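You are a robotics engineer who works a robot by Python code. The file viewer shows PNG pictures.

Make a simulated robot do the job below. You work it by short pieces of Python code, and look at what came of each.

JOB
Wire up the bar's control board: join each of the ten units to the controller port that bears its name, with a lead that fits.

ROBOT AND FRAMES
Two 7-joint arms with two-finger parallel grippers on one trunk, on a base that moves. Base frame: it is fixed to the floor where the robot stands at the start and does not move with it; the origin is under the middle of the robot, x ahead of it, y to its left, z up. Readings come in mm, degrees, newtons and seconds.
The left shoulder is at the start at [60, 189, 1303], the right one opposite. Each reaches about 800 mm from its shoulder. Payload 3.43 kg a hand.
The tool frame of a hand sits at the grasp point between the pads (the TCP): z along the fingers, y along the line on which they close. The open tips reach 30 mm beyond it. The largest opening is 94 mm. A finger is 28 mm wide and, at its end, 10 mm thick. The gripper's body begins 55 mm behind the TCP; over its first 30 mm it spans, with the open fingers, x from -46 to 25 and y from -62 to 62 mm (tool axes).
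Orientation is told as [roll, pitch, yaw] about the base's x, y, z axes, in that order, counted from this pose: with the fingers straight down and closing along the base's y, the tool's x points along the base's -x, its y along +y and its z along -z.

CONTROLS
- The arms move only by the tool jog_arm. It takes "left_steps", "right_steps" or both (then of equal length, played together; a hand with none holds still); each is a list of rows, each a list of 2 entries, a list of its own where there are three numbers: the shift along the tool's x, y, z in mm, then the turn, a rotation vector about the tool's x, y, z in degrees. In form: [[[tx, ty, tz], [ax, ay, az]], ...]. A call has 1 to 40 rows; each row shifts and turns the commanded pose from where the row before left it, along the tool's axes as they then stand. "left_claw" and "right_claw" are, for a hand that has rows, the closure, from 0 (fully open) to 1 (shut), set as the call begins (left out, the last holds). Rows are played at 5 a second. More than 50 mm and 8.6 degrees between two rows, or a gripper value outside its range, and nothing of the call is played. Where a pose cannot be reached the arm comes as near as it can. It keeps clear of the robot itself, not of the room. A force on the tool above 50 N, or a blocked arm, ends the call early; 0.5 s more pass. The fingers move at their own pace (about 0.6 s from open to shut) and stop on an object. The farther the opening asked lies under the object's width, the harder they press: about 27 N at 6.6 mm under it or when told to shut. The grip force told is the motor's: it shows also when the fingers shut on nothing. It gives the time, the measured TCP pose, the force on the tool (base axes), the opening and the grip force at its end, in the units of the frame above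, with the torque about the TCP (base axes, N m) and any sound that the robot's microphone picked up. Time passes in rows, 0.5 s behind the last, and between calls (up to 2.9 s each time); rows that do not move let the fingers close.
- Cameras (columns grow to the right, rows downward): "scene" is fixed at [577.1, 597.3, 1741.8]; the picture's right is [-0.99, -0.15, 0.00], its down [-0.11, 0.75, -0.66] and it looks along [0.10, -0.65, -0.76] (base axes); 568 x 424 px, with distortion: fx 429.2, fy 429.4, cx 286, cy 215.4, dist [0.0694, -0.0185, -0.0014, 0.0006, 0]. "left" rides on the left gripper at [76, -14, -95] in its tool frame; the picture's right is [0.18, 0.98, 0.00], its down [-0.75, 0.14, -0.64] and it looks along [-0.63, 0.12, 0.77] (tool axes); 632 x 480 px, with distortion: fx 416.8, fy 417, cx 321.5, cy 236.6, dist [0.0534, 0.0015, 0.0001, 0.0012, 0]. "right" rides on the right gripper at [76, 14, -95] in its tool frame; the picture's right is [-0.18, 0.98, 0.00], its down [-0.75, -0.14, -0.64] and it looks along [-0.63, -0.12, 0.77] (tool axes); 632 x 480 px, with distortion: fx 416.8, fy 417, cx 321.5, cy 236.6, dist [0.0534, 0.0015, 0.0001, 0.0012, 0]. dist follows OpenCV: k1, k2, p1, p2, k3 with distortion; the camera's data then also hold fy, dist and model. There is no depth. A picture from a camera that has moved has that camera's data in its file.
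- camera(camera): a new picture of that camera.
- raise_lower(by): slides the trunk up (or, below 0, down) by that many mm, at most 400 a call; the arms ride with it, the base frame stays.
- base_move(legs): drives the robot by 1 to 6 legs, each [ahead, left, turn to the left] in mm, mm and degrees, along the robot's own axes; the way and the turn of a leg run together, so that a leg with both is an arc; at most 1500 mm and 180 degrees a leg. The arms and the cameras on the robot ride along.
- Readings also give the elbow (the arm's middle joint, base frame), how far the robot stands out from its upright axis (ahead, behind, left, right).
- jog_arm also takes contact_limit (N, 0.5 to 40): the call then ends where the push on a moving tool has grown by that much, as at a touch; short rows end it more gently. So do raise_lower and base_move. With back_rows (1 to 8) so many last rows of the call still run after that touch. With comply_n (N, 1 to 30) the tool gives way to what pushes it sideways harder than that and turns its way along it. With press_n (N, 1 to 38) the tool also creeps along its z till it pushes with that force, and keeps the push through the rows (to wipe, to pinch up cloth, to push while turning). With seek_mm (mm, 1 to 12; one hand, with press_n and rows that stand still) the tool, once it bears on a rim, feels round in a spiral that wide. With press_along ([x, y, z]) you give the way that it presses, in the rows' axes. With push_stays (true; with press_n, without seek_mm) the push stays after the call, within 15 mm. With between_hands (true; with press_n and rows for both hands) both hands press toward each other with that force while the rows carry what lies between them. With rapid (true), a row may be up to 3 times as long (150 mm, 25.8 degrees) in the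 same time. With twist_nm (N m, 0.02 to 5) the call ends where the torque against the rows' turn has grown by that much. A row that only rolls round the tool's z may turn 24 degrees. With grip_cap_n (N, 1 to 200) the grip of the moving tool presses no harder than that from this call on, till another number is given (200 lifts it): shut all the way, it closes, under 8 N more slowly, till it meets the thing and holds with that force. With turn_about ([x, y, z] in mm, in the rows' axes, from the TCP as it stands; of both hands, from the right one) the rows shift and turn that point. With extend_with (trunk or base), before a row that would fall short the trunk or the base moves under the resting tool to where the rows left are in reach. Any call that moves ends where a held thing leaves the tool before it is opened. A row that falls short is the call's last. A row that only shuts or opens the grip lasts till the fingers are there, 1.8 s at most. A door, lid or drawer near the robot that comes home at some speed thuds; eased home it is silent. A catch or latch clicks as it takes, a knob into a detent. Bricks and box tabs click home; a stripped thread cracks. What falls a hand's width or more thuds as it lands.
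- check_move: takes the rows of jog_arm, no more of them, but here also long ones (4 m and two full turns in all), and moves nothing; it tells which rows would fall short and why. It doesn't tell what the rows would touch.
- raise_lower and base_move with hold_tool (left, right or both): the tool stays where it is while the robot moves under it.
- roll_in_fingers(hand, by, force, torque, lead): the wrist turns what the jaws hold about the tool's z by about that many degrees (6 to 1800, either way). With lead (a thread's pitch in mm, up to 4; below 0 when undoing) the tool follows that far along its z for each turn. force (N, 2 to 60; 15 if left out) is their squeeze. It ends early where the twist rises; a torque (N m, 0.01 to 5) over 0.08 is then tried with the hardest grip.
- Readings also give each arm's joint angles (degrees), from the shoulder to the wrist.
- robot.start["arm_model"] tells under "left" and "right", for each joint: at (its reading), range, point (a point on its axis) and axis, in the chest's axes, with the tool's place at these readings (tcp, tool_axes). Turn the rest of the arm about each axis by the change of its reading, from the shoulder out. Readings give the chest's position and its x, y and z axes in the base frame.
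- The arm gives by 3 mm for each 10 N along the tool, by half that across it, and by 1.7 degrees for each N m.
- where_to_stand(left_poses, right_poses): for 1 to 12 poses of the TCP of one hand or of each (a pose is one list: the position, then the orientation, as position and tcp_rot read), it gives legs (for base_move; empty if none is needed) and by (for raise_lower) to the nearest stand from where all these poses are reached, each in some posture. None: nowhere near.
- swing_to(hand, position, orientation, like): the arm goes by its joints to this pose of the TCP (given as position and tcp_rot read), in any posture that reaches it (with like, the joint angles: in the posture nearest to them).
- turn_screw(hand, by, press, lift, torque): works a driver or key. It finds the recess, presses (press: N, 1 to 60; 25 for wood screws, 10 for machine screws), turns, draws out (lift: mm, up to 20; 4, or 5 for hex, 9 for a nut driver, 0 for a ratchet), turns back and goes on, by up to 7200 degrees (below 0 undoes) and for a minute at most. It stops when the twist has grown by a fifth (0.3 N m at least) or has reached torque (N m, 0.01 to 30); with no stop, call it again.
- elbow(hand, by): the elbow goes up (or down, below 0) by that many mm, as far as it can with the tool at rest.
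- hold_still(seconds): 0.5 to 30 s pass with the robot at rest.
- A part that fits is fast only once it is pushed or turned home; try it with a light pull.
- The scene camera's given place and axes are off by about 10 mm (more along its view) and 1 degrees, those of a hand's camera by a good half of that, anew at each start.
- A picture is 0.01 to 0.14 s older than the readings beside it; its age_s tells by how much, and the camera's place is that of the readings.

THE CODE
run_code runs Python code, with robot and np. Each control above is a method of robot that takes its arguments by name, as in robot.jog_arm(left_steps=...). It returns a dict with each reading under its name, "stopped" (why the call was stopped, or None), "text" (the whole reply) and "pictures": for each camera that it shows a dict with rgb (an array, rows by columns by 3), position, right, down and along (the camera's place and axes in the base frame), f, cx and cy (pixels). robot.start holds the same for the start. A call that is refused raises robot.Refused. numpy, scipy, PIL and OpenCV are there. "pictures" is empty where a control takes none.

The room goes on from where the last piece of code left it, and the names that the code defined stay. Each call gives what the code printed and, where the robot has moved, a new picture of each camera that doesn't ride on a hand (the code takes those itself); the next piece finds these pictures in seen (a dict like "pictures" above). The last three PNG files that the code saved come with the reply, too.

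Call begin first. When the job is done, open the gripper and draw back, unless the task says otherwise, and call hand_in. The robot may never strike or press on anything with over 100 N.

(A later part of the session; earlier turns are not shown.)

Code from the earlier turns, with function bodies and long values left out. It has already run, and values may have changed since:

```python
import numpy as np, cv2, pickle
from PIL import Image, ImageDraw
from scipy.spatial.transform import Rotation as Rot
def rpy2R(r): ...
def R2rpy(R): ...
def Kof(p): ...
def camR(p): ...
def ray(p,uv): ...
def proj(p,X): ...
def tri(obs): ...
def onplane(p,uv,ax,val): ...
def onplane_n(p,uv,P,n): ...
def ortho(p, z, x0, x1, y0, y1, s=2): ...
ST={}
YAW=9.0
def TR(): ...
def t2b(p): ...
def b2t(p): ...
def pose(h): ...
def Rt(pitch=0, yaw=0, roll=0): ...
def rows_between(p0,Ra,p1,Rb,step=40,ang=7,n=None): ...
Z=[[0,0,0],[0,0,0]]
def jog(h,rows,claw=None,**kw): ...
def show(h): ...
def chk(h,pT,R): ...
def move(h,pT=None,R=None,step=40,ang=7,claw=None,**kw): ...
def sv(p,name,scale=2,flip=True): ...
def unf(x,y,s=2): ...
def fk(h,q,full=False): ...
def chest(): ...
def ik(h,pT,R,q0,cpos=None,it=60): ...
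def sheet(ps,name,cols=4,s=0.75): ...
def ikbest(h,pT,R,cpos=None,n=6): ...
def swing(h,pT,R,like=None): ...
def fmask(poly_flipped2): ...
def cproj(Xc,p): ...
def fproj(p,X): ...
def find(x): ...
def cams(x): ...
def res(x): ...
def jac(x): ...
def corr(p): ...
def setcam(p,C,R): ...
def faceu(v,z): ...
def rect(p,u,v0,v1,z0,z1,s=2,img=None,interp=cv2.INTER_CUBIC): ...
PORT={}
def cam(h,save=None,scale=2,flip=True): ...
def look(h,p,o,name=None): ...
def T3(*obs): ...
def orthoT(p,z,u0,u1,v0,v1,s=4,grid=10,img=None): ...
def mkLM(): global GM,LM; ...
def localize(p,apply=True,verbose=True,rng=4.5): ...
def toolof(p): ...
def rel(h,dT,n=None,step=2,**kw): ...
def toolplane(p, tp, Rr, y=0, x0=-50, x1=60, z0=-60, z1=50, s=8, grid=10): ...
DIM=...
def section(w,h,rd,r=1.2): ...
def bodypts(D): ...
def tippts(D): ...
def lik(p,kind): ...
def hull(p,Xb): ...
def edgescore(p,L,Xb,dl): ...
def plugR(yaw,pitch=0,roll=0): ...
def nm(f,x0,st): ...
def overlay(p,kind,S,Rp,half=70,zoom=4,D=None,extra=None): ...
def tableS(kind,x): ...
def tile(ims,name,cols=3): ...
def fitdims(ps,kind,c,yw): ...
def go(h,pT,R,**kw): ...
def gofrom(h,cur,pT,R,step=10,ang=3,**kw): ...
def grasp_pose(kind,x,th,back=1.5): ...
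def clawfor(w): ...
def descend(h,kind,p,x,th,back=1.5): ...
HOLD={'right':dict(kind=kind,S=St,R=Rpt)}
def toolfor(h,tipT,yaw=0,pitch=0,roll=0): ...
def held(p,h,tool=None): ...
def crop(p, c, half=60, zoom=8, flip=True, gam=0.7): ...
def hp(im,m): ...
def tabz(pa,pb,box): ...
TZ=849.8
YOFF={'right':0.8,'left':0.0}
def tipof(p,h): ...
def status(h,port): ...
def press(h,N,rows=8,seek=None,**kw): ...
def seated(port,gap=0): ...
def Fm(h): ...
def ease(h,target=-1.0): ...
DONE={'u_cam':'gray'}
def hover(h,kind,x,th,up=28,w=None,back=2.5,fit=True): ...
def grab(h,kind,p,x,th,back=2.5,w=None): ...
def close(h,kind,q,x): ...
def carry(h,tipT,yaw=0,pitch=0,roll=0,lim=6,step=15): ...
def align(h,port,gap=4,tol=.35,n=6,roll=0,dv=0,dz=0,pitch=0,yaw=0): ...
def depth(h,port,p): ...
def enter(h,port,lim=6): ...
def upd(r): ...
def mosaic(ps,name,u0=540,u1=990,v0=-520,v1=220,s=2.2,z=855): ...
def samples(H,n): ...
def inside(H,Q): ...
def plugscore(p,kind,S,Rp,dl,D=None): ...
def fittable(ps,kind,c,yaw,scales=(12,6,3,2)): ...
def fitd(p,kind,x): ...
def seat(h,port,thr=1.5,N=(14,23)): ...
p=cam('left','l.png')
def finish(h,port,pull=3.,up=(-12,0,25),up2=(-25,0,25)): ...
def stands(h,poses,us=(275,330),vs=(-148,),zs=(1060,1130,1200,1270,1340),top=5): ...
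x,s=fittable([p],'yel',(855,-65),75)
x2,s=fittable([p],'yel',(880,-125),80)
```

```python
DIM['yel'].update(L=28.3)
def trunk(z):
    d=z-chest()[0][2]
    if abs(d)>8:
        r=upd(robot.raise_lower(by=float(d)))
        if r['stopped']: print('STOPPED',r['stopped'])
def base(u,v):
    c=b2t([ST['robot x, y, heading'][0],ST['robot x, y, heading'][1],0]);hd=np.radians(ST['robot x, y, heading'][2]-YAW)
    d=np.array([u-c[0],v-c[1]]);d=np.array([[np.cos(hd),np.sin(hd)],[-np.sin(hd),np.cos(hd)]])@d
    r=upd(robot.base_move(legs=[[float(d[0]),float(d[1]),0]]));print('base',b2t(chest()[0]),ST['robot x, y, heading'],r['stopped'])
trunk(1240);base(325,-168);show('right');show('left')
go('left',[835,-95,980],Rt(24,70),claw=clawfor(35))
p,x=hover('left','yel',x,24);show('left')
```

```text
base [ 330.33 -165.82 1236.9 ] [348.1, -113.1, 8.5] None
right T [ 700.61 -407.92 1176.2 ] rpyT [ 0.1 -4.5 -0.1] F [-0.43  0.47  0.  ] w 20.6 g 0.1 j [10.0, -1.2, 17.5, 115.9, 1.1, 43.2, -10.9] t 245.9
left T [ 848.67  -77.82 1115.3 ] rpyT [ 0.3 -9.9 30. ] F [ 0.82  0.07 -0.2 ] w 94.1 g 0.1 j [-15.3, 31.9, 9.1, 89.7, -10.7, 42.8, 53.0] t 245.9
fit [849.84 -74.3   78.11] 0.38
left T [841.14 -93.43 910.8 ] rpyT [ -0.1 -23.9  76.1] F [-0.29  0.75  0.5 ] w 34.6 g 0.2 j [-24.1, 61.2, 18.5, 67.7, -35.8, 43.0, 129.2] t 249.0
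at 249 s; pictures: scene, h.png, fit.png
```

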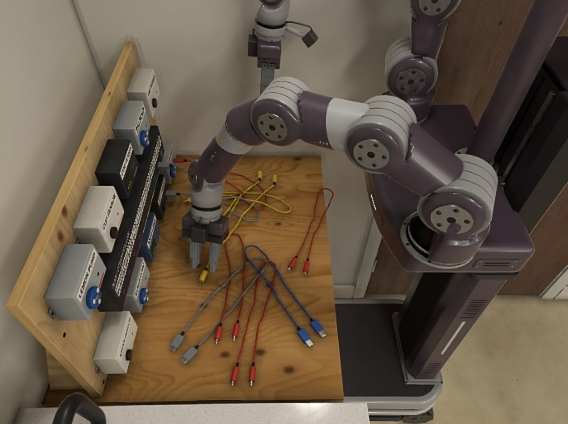

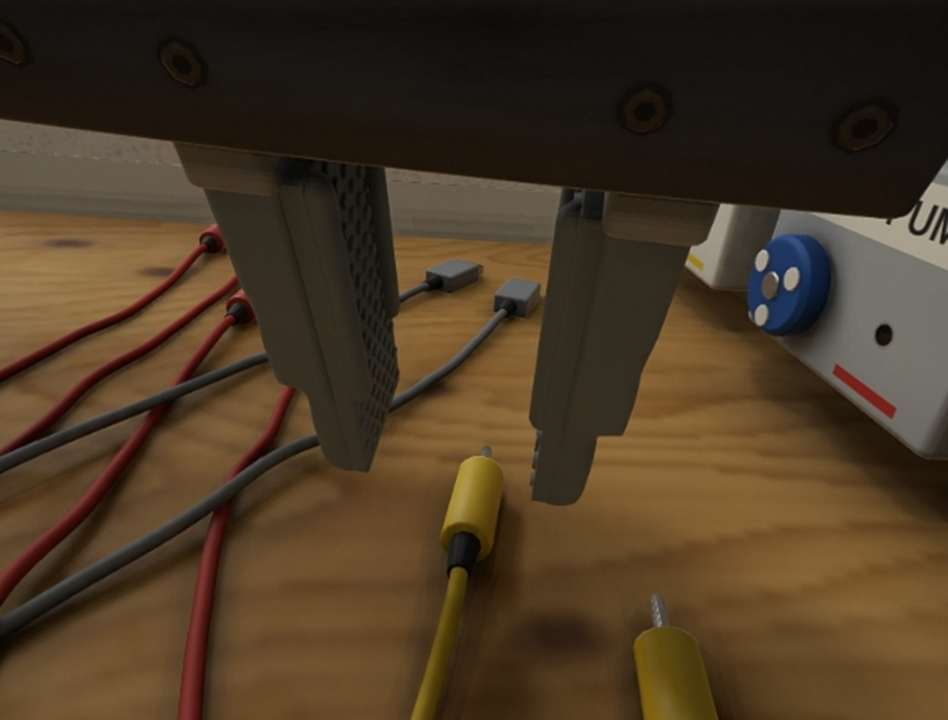

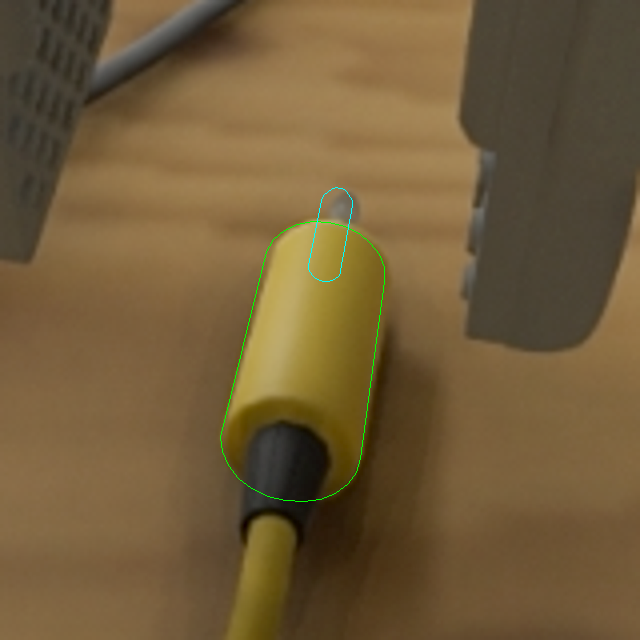

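```python
x[2]=77
q,x,dz=grab('left','yel',p,x,24,back=3,w=21)
if abs(dz)<2.5: q=close('left','yel',q,x)
else: sv(q,'h.png',1.5)
```

```text
fit2 [849.23 -72.15  78.19] 0.38
 touch True [846.41 -85.64 883.05] want [846.26 -85.67 882.9 ] read z 883.5
 at touch [847.92 -75.7   75.69] 0.36 dz -0.2 S [-11.28   0.25  34.05]
 width 11.6 26.9 corner ahead of shoulder 0.8
 F [-0.64  0.41 -0.3 ] 11.6
at 256 s; pictures: scene, fit.png
```

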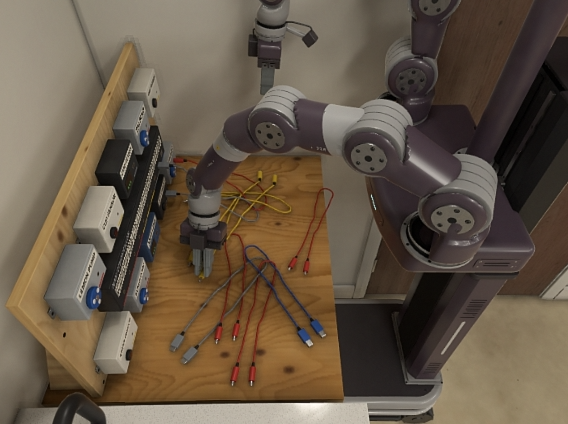

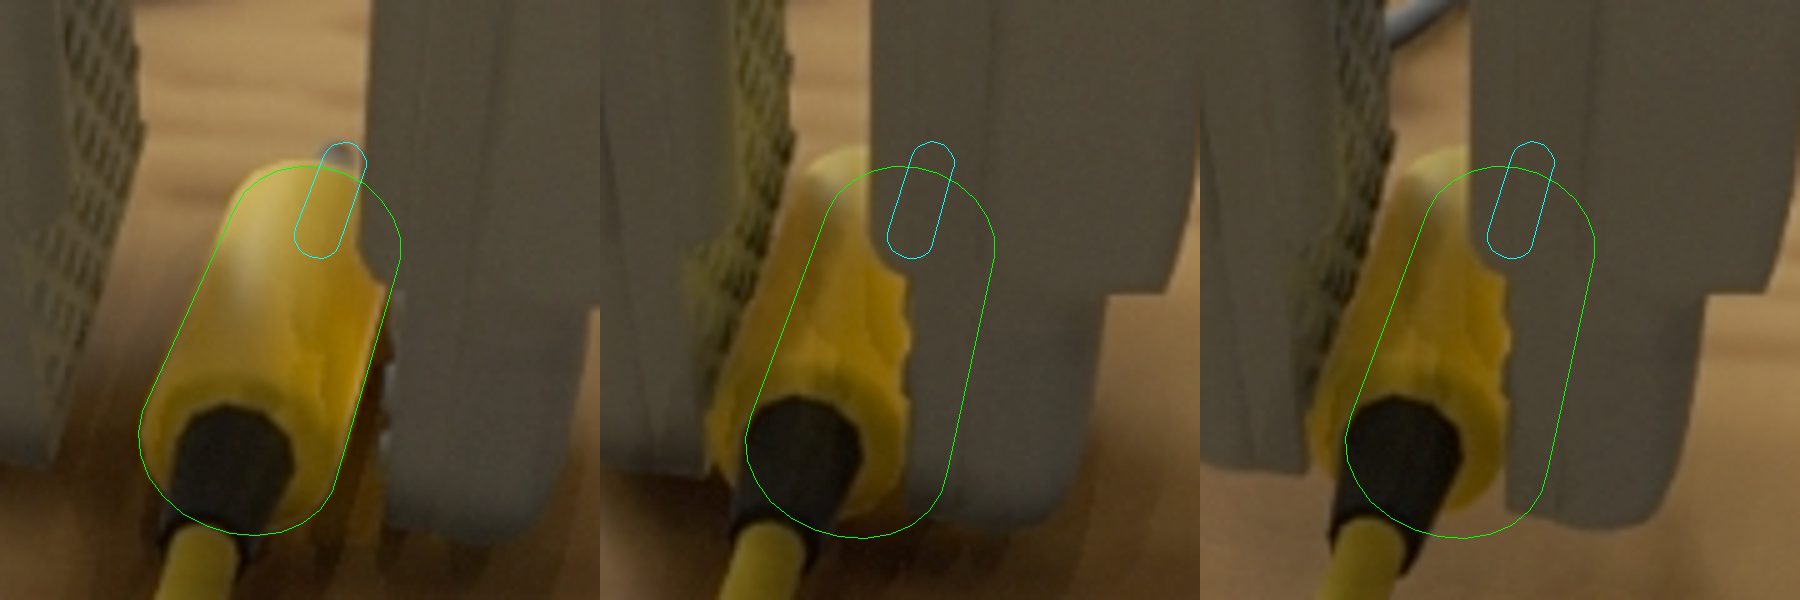

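```python
def lik(p,kind):
    key='lk2'+kind
    if key not in p:
        f=cv2.GaussianBlur(p['rgb'].astype(np.float32),(0,0),.5)+2;r,g,b_=f[...,0],f[...,1],f[...,2]
        if kind=='red': L=(0.64-g/r)/0.24
        elif kind=='yel': L=np.minimum(np.minimum((0.56-b_/g)/0.22,(g/r-0.56)/.1),(r-40)/25)
        elif kind=='gray': L=np.minimum((b_/r-0.45)/0.45,(r-38)/18)
        else: L=(b_/r-0.8)/1.0
        p[key]=np.clip(L,0,1)
    return p[key]
def fithand(p,h,free='ay',scales=(6,3,2)):
    H=HOLD[h];tp,Rr=toolof(p);kind=H['kind'];L=DIM[kind]['L']
    def mk(x):
        d=dict(zip(free,x));Rp=H['R']@Rot.from_euler('ZY',[d.get('w',0),-d.get('p',0)],degrees=True).as_matrix()
        piv=H['S']-H['R'][:,0]*(L-6)+H['R']@[d.get('a',0),d.get('y',0),d.get('z',0)]
        return piv+Rp[:,0]*(L-6),Rp
    def f(x,dl):
        S,Rp=mk(x);return -plugscore(p,kind,tp+Rr@S,Rr@Rp,dl)
    x=np.zeros(len(free))
    for dl in scales: s=nm(lambda x:f(x,dl),x,[dl/4]*len(free));x=s.x
    S,Rp=mk(x);return dict(kind=kind,S=S,R=Rp),dict(zip(free,x.round(2))),round(float(-s.fun),2)
Hn,d,s=fithand(q,'left');print(Hn['S'],d,s)
print(fithand(q,'left','ayp')[1:],fithand(q,'left','aypw')[1:])
HOLD['left']=Hn
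tile([overlay(q,'yel',*held(q,'left'),half=55,zoom=7),Image.fromarray((lik(q,'yel')*255).astype(np.uint8)).rotate(180).crop((240,210,400,370)).resize((770,770)).convert('RGB')],'fit.png')
```

```text
[-12.41   2.83  34.55] {'a': np.float64(1.23), 'y': np.float64(2.83)} 0.47
({'a': np.float64(1.22), 'y': np.float64(2.84), 'p': np.float64(-0.0)}, 0.47) ({'a': np.float64(-1.56), 'y': np.float64(3.0), 'p': np.float64(-15.77), 'w': np.float64(5.99)}, 0.51)
at 256 s; pictures: fit.png
```

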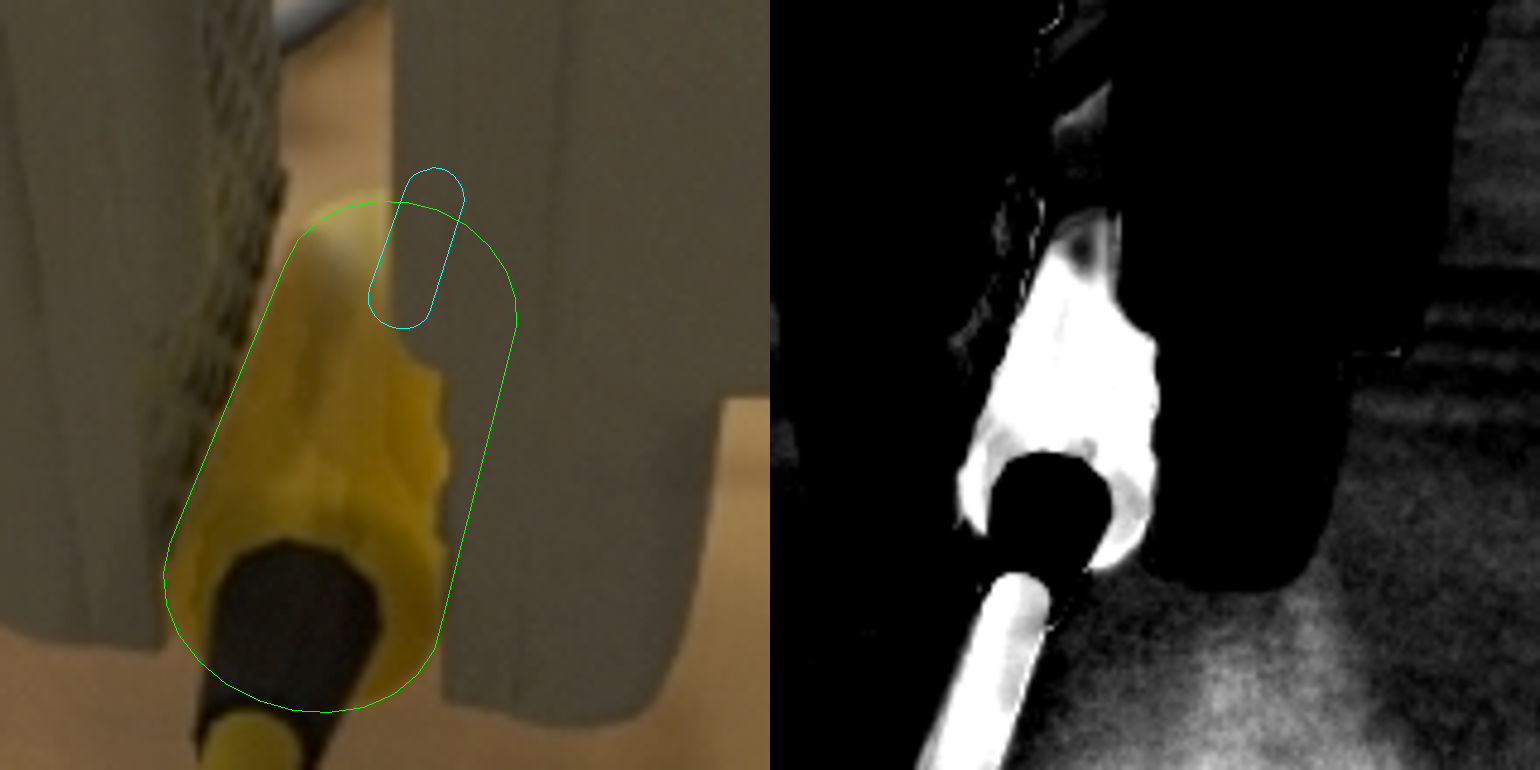

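```python
YOFF['left']=2.7;HOLD['left']['S'][1]=2.7
carry('left',[880,10,895],60,lim=4);carry('left',[920,70,897],25,lim=4);carry('left',PORT['u_straw']-[18,0,0],lim=4)
p=align('left','u_straw');print(fithand(p,'left')[1:]);sv(p,'h.png',1.5);overlay(p,'yel',*held(p,'left'),half=50,zoom=7,extra=t2b(PORT['u_straw'])).save('fit.png')
```

```text
carried F [ 0.34  0.25 -0.6 ] w 11.6 j [-15.3, 54.1, 23.4, 74.3, -49.0, 31.7, 118.9]
 carried F [-0.2  -1.28 -0.6 ] w 11.6 j [-0.7, 47.8, 29.8, 78.0, -76.2, 10.5, 99.9]
 carried F [ 0.05 -1.63 -0.1 ] w 11.6 j [8.5, 67.2, -6.2, 94.6, -94.1, -3.6, 86.6]
 tip err [-14.31  -1.29   1.79] ypr [ 0.02  0.23 -0.18] n 9
 tip err [ 0.32 -0.08 -1.07] ypr [ 0.16  0.1  -0.23] n 9
 tip err [ 0.56  0.28 -0.01] ypr [ 0.17  0.07 -0.21] n 9
({'a': np.float64(-0.29), 'y': np.float64(0.09)}, 0.37)
at 269 s; pictures: scene, h.png, fit.png
```

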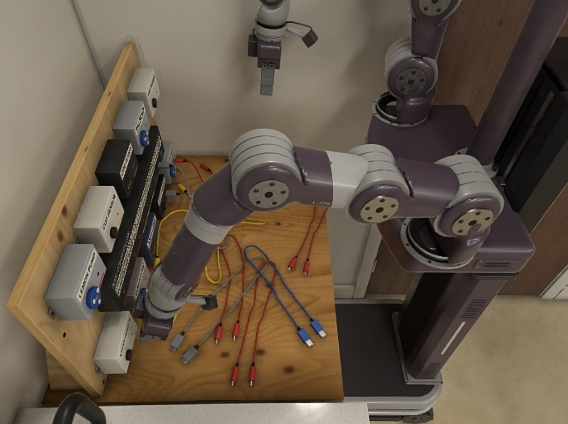

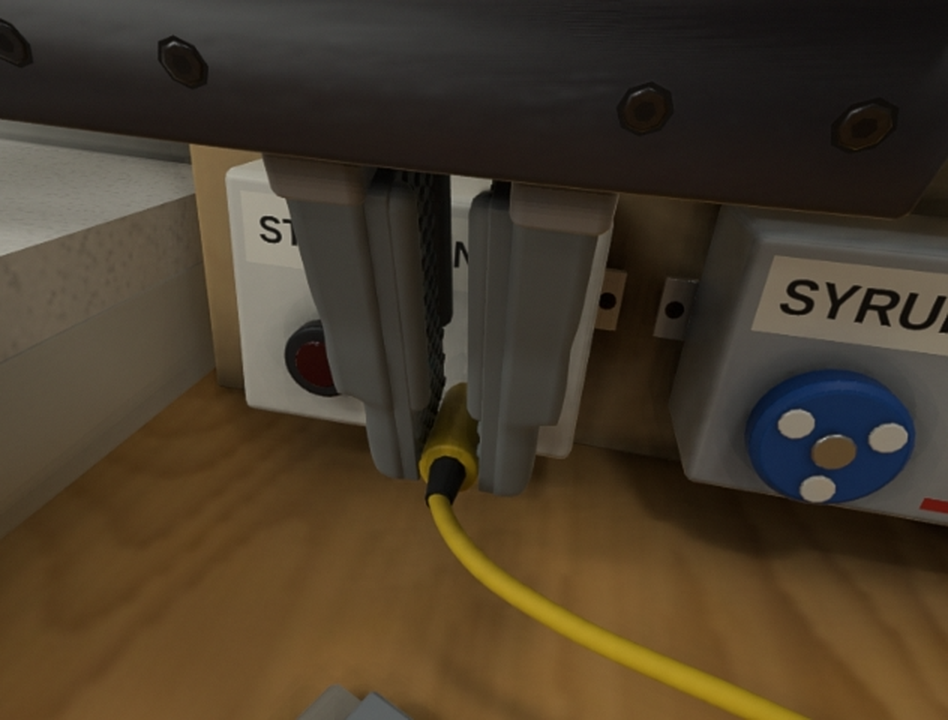

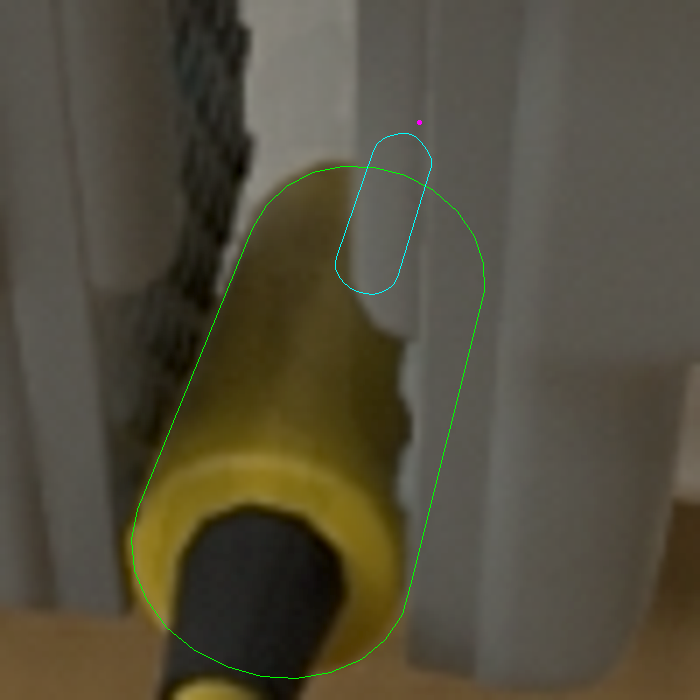

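```python
print(seat('left','u_straw',N=(14,20)));show('left')
```

```text
tip-port [ 9.83 -0.3  -0.97] ypr [ 0.23 -0.46 -0.18] n 9 F [-0.13 -0.18  0.2 ] w 11.6
  [sound] 275.6 heard: snap
 press 14 ['heard: snap']
 tip-port [14.75 -0.26 -1.02] ypr [ 0.22 -0.68 -0.29] n 8 F [-11.46  -0.11   1.6 ] w 11.6
 press 20 []
 tip-port [14.82 -0.3  -1.12] ypr [ 0.1  -1.11 -0.26] n 9 F [-19.72   0.79   3.2 ] w 11.6
 torque [-0.01, 0.34, -0.05]
True
left T [946.99  87.13 923.4 ] rpyT [ -0.3 -22.8   0.2] F [-19.72   0.79   3.2 ] w 11.6 g 27.1 j [7.9, 75.7, -13.2, 84.6, -163.1, -10.7, 156.5] t 277.5
at 278 s; pictures: scene, seat.png
```

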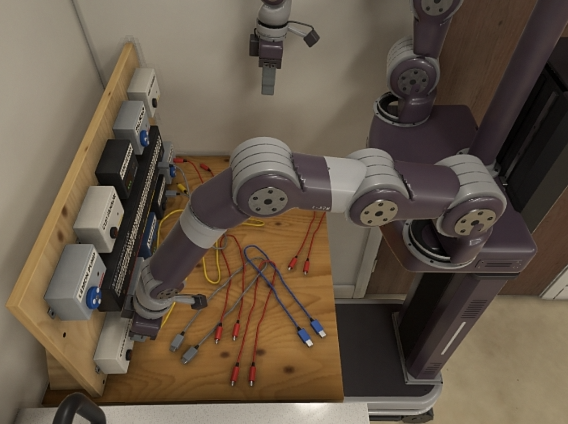

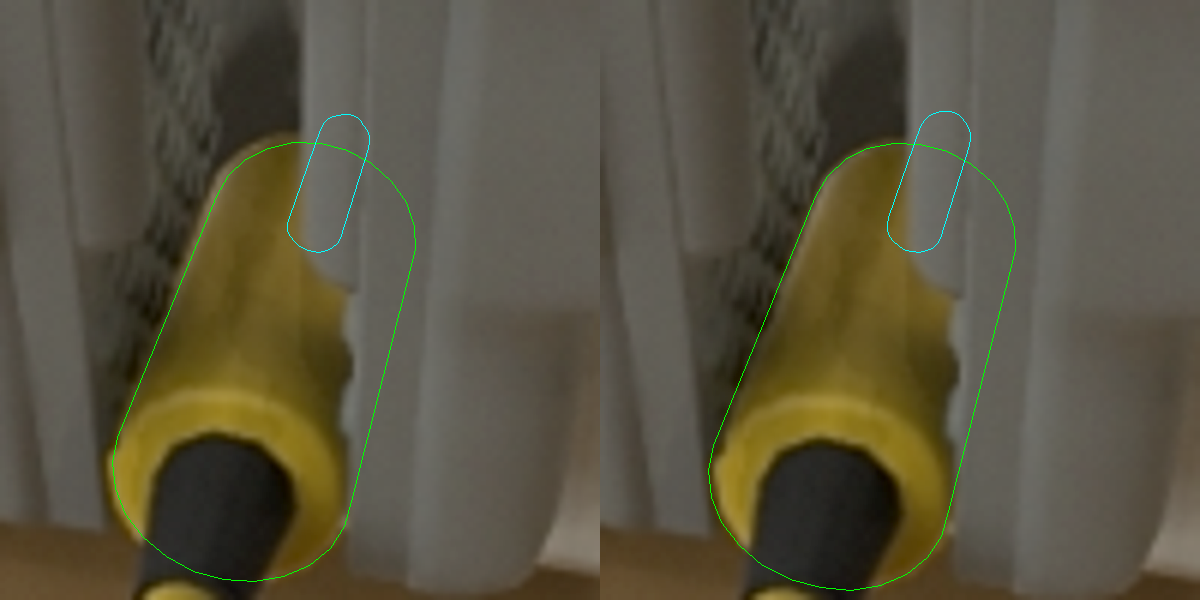

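```python
def regrip(h,port,back=4,N=16):
    kind=HOLD[h]['kind'];ease(h);p=status(h,port);S,Rp=held(p,h)
    jog(h,[Z]*3,claw=clawfor(DIM[kind]['w']+7))
    rel(h,[-back,0,-1],n=2);jog(h,[Z]*4,claw=1);p=cam(h);localize(p,verbose=False);tp,Rr=toolof(p)
    HOLD[h]=dict(kind=kind,S=Rr.T@(S-tp),R=Rr.T@Rp);print(' moved back',round(float((S-tp)@Rp[:,0]),1));d0=depth(h,port,p)
    press(h,N,10);p=status(h,port);print(' further',round(depth(h,port,p)-d0,2));return p
p=regrip('left','u_straw');show('left')
p=finish('left','u_straw');show('left')
```

```text
tip-port [14.84 -0.27 -0.95] ypr [ 0.15 -0.18 -0.06] n 9 F [ 0.44  0.84 -0.2 ] w 11.6
 moved back 29.5
 press 16 []
 tip-port [15.5  -0.21 -1.09] ypr [ 0.18 -0.94 -0.12] n 8 F [-16.34   1.68   2.5 ] w 11.5
 further 0.66
left T [943.16  87.23 922.9 ] rpyT [ -0.1 -22.8   0.2] F [-16.34   1.68   2.5 ] w 11.5 g 26.6 j [7.9, 74.8, -12.6, 85.6, -162.6, -10.0, 155.9] t 286.3
 tip-port [15.48 -0.17 -1.  ] ypr [ 0.07 -0.19 -0.21] n 8 F [-0.46 -0.33 -0.7 ] w 11.5
 tip-port [15.41 -0.14 -0.95] ypr [ 0.16 -0.   -0.13] n 8 F [ 3.98 -0.43  0.4 ] w 11.5
 tip-port [15.4  -0.12 -1.02] ypr [ 0.15 -0.39 -0.22] n 8 F [-5.18  0.52  1.  ] w 11.5
left T [906.99  84.56 973.5 ] rpyT [ -0.  -24.1   0.2] F [-0.15 -0.28  0.2 ] w 20.8 g 0.0 j [8.3, 60.5, -8.4, 100.4, -136.5, -4.8, 129.4] t 303.9
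at 304 s; pictures: scene, h.png, fit.png
```

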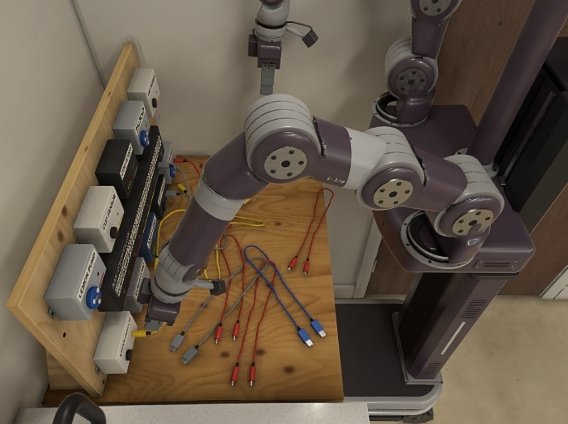

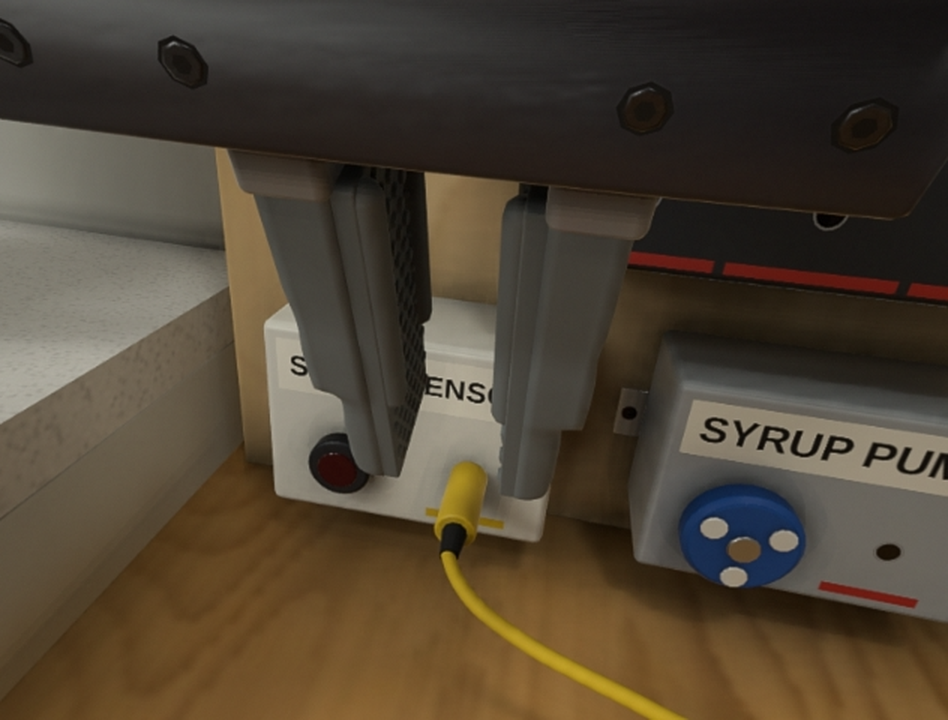

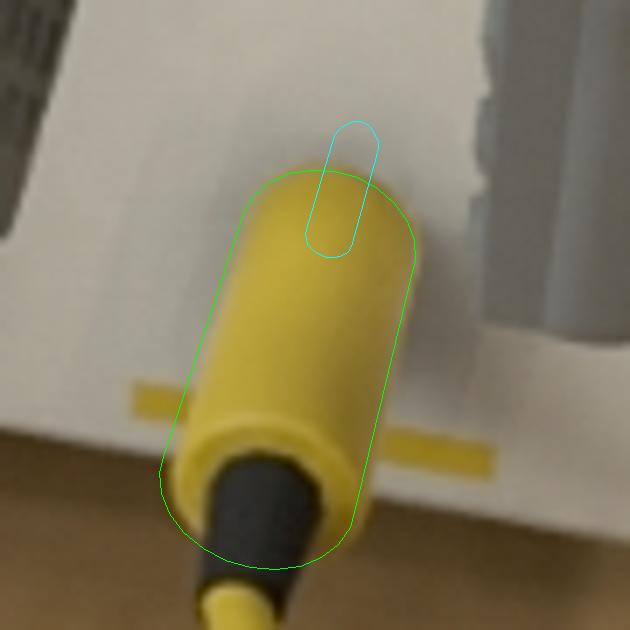

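```python
ZOFF={'left':-0.8,'right':0.}
def close(h,kind,q,x):
    tp,Rr=toolof(q);pit=np.degrees(np.arctan2(-Rr[2,0],-Rr[2,2]));t=np.radians(pit)
    dz=(TZ+14*np.sin(t)+30*np.cos(t)-0.1+ZOFF[h])-tp[2]
    q=dict(q);q['position']=q['position']+[0,0,dz];tp=tp+[0,0,dz]
    x2,s=fittable([q],kind,x[:2],x[2],scales=(6,3,2));S,Rp=tableS(kind,x2);St=Rr.T@(S-tp)
    print(' at touch',x2,round(s,2),'dz',round(dz,1),'S',St)
    im1=overlay(q,kind,S,Rp,half=55,zoom=5)
    jog(h,[Z]*4,claw=1);St[1]=YOFF[h]
    HOLD[h]=dict(kind=kind,S=St,R=Rt(pit).T@plugR(0))
    print(' width',ST[h+'_width'],ST[h+'_grasp_force'],'corner ahead of shoulder',round(float((np.array([-14,0,30])-St)@HOLD[h]['R'][:,0]),1))
    rel(h,[0,0,15],step=5);q3=cam(h);print(' F',b2t(ST[h+'_force']),ST[h+'_width'],'in hand',fithand(q3,h)[1:])
    tile([im1,overlay(q3,kind,*held(q3,h),half=55,zoom=5)],'fit.png');return q3
rel('left',[-60,-20,100],step=25);show('left')
swing('left',[740,20,1080],Rt(5));show('left')
def survey(h,pts,o=(0,0,0),claw=0):
    out=[]
    for pt in pts:
        go(h,pt,Rt(*o),claw=claw);jog(h,[Z]);out.append(cam(h))
    return out
sl=survey('left',[[790,-40,1030],[660,20,1040]],(-3,0,0))
go('left',[600,70,1100],Rt(0))
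sr=survey('right',[[790,-300,1060],[680,-290,1040]],(-3,0,0))
go('right',[620,-390,1100],Rt(0))
sc=cam('scene');mosaic([sc]+sl+sr,'o.png');sv(sr[0],'r.png',1.5)
```

```text
left T [ 847.15   65.99 1073.  ] rpyT [ -0.  -24.2   0.2] F [0.64 0.2  0.8 ] w 20.8 g 0.1 j [6.8, 40.8, -10.8, 120.2, -154.6, -6.3, 149.0] t 305.3
left T [ 739.24   19.4  1079.1 ] rpyT [ 0.2 -4.8 -0.1] F [-1.89  0.2  -0.8 ] w 20.8 g 0.0 j [-0.6, 37.5, -27.4, 137.2, -0.6, 27.8, 1.3] t 308.7
at 321 s; pictures: scene, o.png, r.png
```

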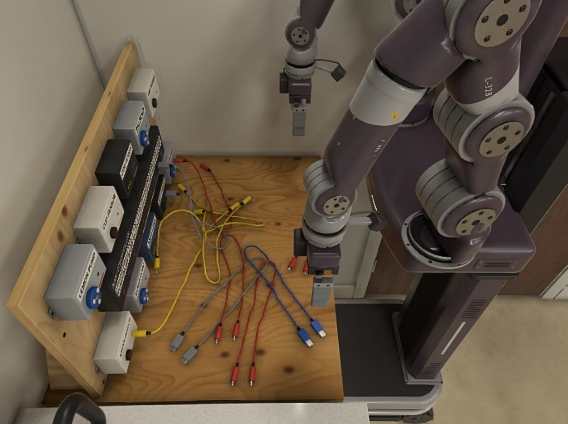

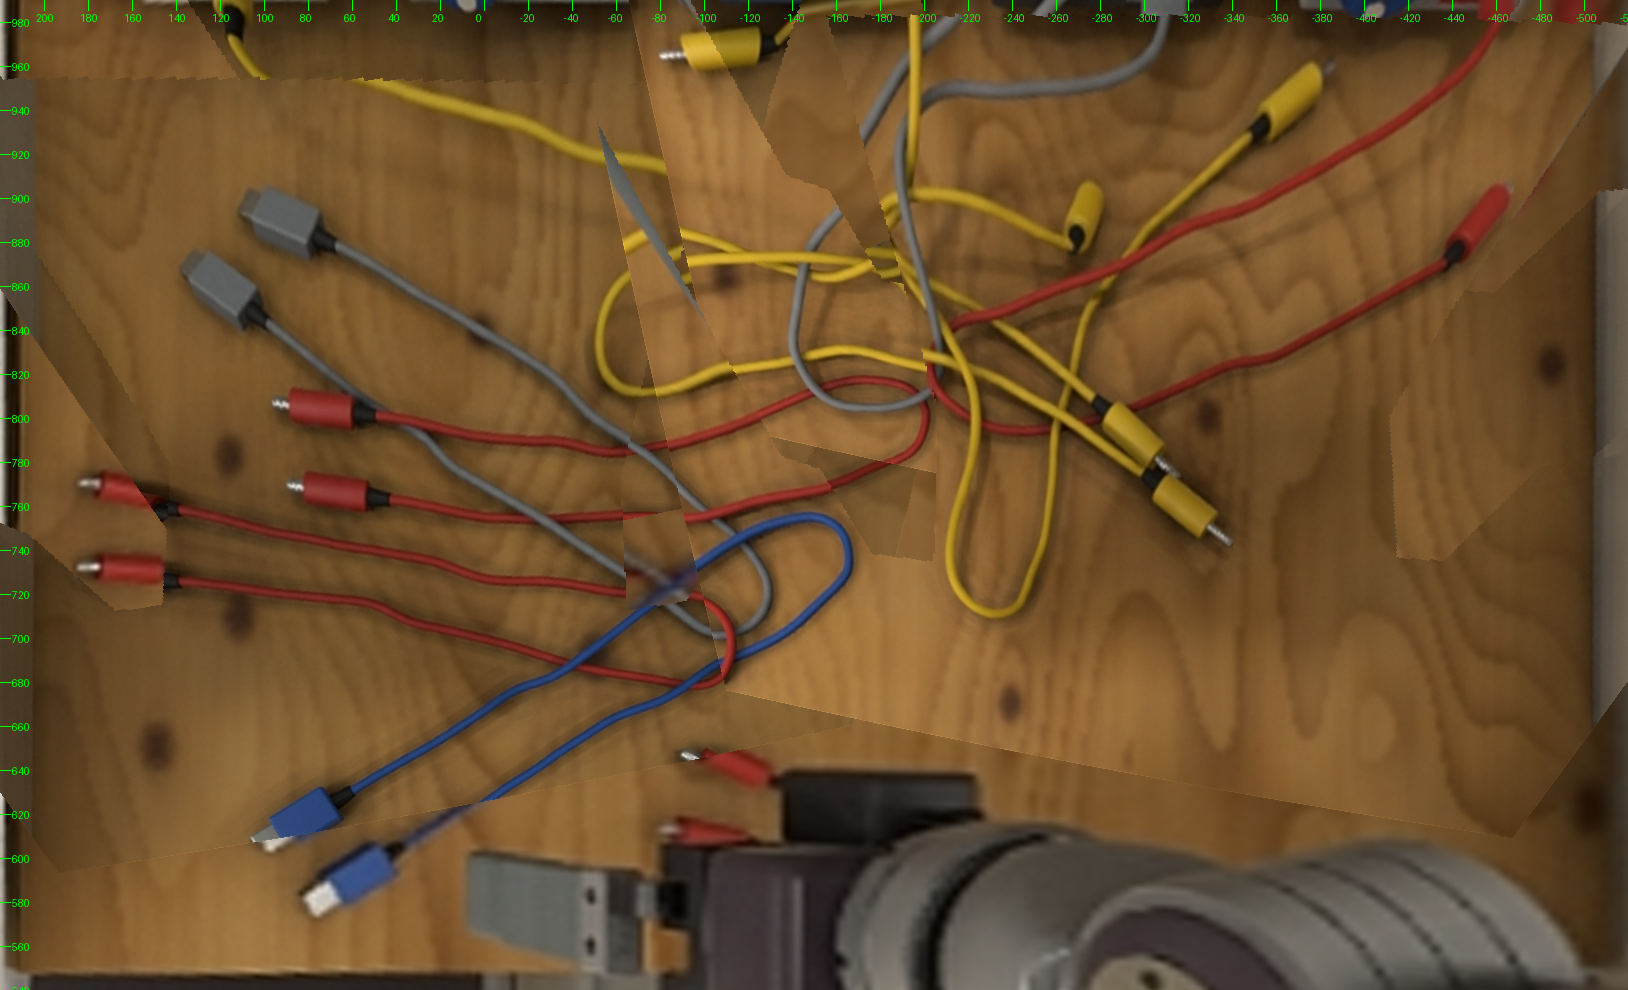

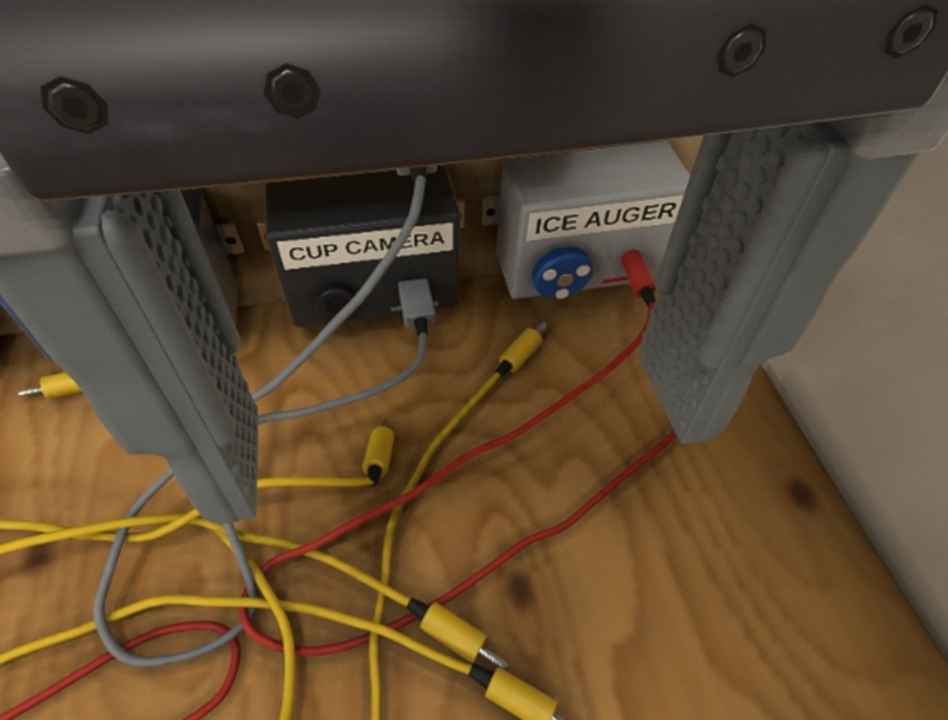

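```python
trunk(1150)
go('left',[820,-140,1010],Rt(10,-10),claw=0);jog('left',[Z]);pa=cam('left','l.png');show('left')
go('left',[700,40,1080],Rt(5))
go('right',[800,-230,1000],Rt(5,25),claw=0);jog('right',[Z]);pb=cam('right','r.png');show('right')
```

```text
left T [ 819.85 -140.28 1009.6 ] rpyT [ -0.1 -10.1 -10. ] F [0.73 0.8  0.3 ] w 93.9 g 0.0 j [-21.3, 37.6, -3.1, 102.8, -3.4, 32.7, 14.2] t 325.7
right T [ 800.74 -230.91 1001.6 ] rpyT [ 0.1 -4.9 25.2] F [-0.02  0.51  0.3 ] w 93.4 g 0.0 j [-16.3, 37.4, -3.8, 105.9, 1.6, 35.7, -10.4] t 329.2
at 329 s; pictures: scene, l.png, r.png
```

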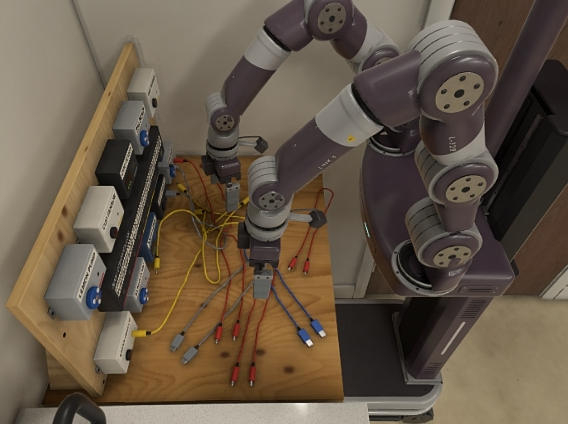

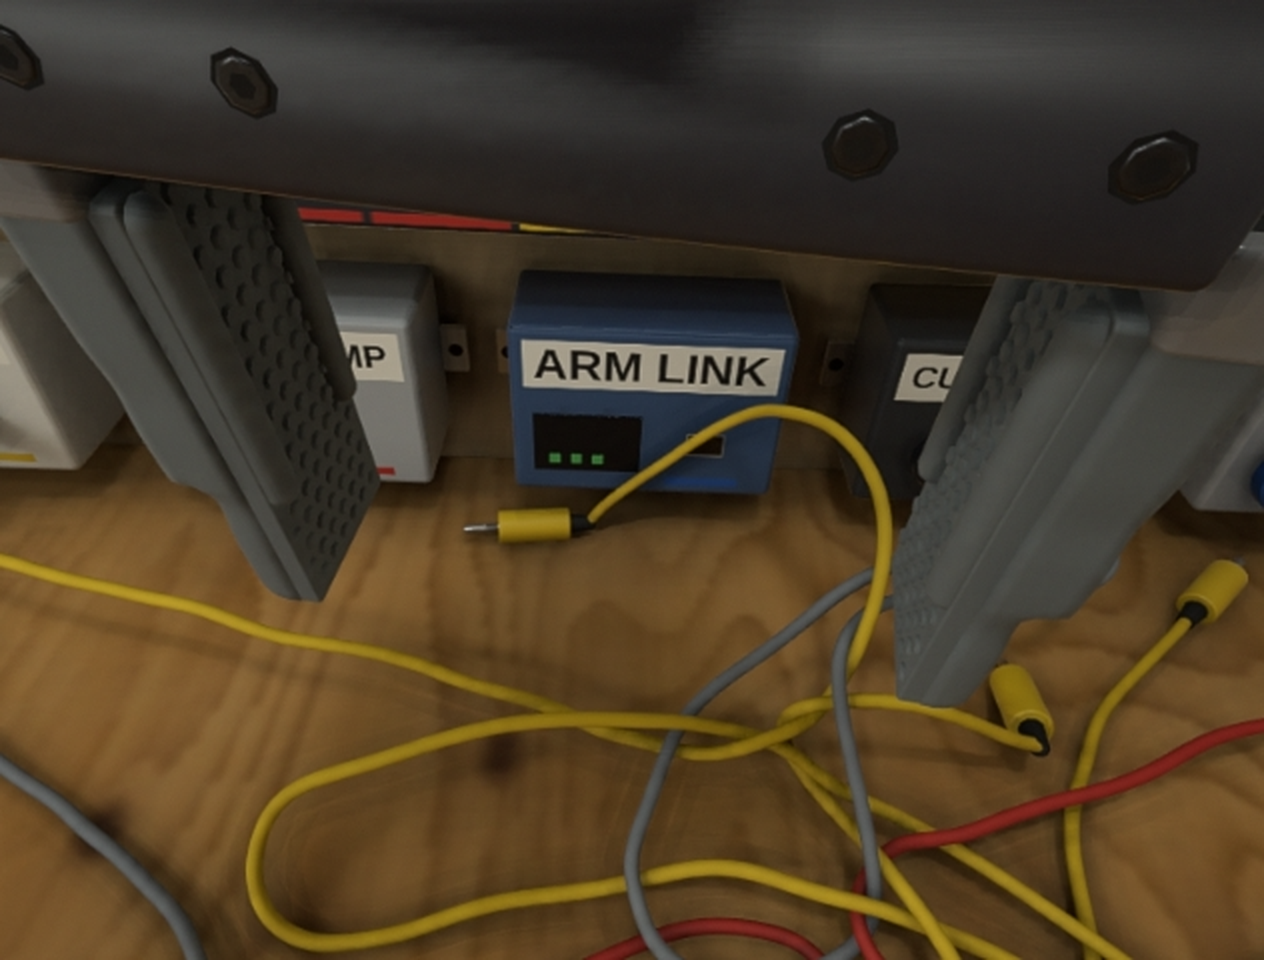

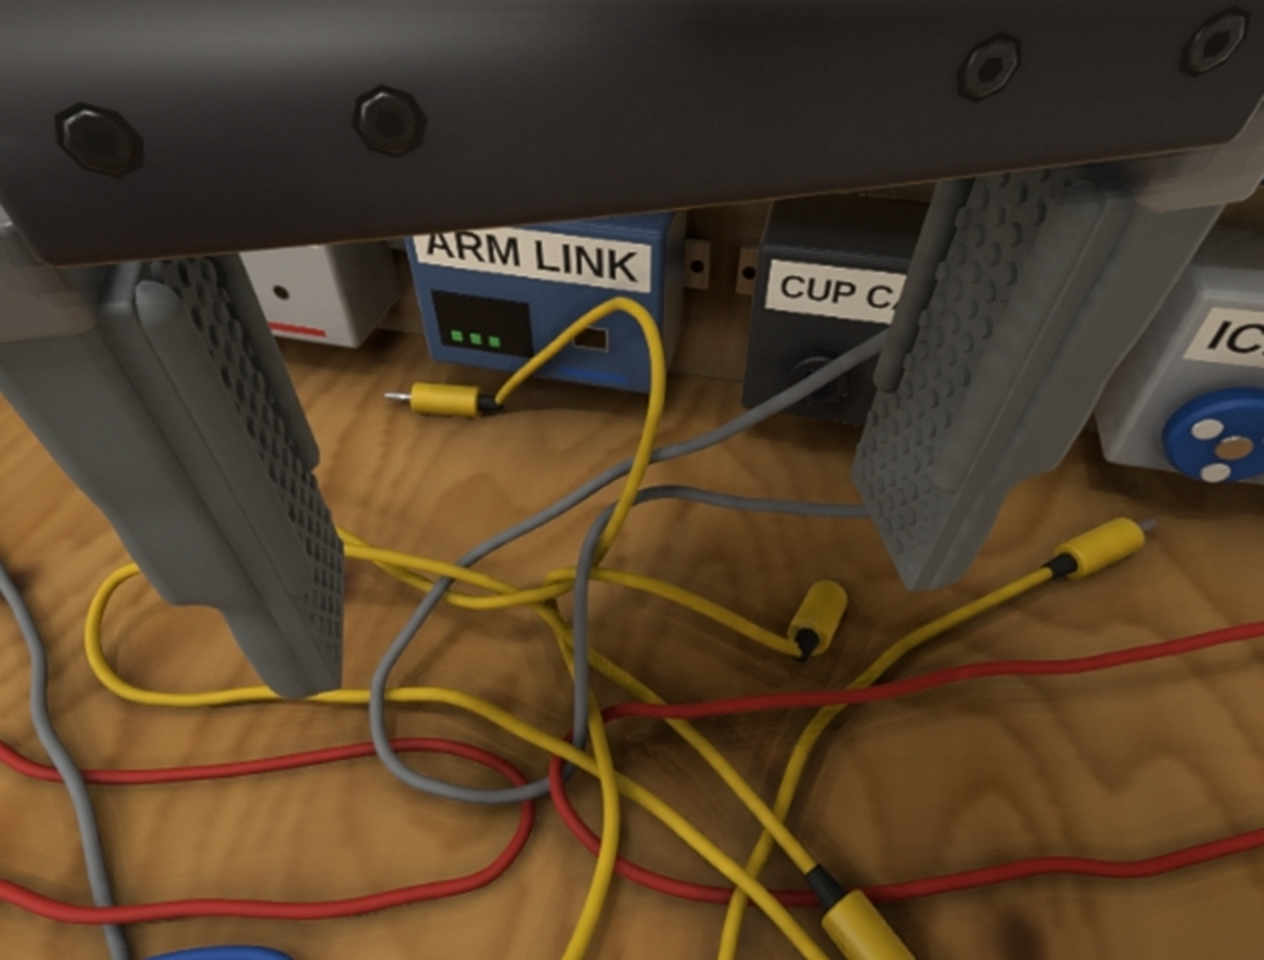

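```python
from scipy.interpolate import splprep,splev
def dense(pts,n=300):
    pts=np.array(pts,float);tck,_=splprep(pts.T,s=0,k=min(3,len(pts)-1));return np.array(splev(np.linspace(0,1,n),tck)).T
def curve3d(pa,A,pb,B,sa=2,sb=2):
    Bd=dense(B);rb=[ray(pb,unf(*q,sb)) for q in Bd];out=[]
    for q in A:
        o,d=ray(pa,unf(*q,sa));ds=[]
        for o2,d2 in rb:
            n=np.cross(d,d2);ds.append((o2-o)@n/np.linalg.norm(n))
        ds=np.array(ds);ks=np.where(ds[:-1]*ds[1:]<=0)[0]
        if len(ks)==0: ks=[abs(ds).argmin()]
        print(q,[(b2t(tri([(pa,unf(*q,sa)),(pb,unf(*Bd[k],sb))])[0]).round().tolist(),round(ds[k],1)) for k in ks])
localize(pa);localize(pb)
curve3d(pa,[(595,518),(650,474),(710,432),(775,412),(835,430),(875,480),(884,540),(877,600),(858,660)],pb,[(500,400),(540,358),(585,318),(620,302),(648,322),(659,380),(648,440),(630,495),(600,555)])
print(fittable([pa,pb],'yel',(958,-107),88))
print(T3((pa,(1045,750)),(pb,(803,657))))
```

```text
loc n 28 d [ 0.36  0.3   0.05 -0.02  0.03 -0.05] res 0.04
loc n 32 d [ 0.13 -0.03  1.26 -0.05 -0.07 -0.03] res 0.05
(595, 518) [([968.0, -133.0, 860.0], np.float64(-0.2)), ([1300.0, -128.0, 552.0], np.float64(1.2))]
(650, 474) [([964.0, -154.0, 887.0], np.float64(-0.3)), ([1146.0, -166.0, 736.0], np.float64(0.8))]
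(710, 432) [([959.0, -173.0, 911.0], np.float64(-0.3)), ([1037.0, -185.0, 853.0], np.float64(0.5))]
(775, 412) [([942.0, -191.0, 933.0], np.float64(-0.0)), ([955.0, -194.0, 923.0], np.float64(0.1))]
(835, 430) [([899.0, -197.0, 958.0], np.float64(-0.0)), ([927.0, -206.0, 938.0], np.float64(0.2))]
(875, 480) [([864.0, -196.0, 971.0], np.float64(-0.2)), ([907.0, -214.0, 935.0], np.float64(0.4))]
(884, 540) [([843.0, -193.0, 973.0], np.float64(-0.1)), ([891.0, -215.0, 927.0], np.float64(0.1))]
(877, 600) [([879.0, -213.0, 915.0], np.float64(0.4))]
(858, 660) [([869.0, -209.0, 902.0], np.float64(0.0))]
(array([ 965.78, -109.43,   99.28]), np.float64(0.4676778943000728))
(array([ 863.68, -269.39,  869.73]), np.float64(0.3))
at 329 s; pictures: none, as the robot has not moved
```

```python
def pinch_pose(P,th,yaw,inset=8):
    R=Rt(th,yaw);return np.array(P,float)-b2t(R@[0,0,30-inset]),R
g,R=pinch_pose([925,-207,938],25,28,inset=11)
go('right',g+[-25,-10,45],R,claw=clawfor(26));go('right',g+[-5,-2,24],R);jog('right',[Z]);p=cam('right','r.png');localize(p);show('right')
I=Image.open('r.png');d=ImageDraw.Draw(I)
def mark(p,pts,name,s=2):
    I=Image.fromarray(p['rgb']).resize((int(632*s),int(480*s)),Image.LANCZOS).rotate(180);d=ImageDraw.Draw(I)
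    for q in np.atleast_2d(fproj(p,np.array(pts)@TR().T)):
        x_,y_=(631.5-q[0])*s,(479.5-q[1])*s;d.ellipse([x_-3,y_-3,x_+3,y_+3],fill=(255,0,255))
    I.save(name)
mark(p,[(959,-173,911),(942,-191,933),(927,-206,938),(907,-214,935),(891,-215,927),(879,-213,915)],'r.png')
```

```text
loc n 41 d [ 0.32 -0.5  -0.01 -0.02 -0.03  0.05] res 0.04
right T [ 910.86 -210.68  976.6 ] rpyT [  0.2 -25.   27.9] F [ 0.22 -0.54 -0.2 ] w 25.5 g 0.1 j [-13.1, 47.5, -2.0, 93.2, 21.0, 18.1, -33.7] t 331.7
at 332 s; pictures: scene, r.png
```

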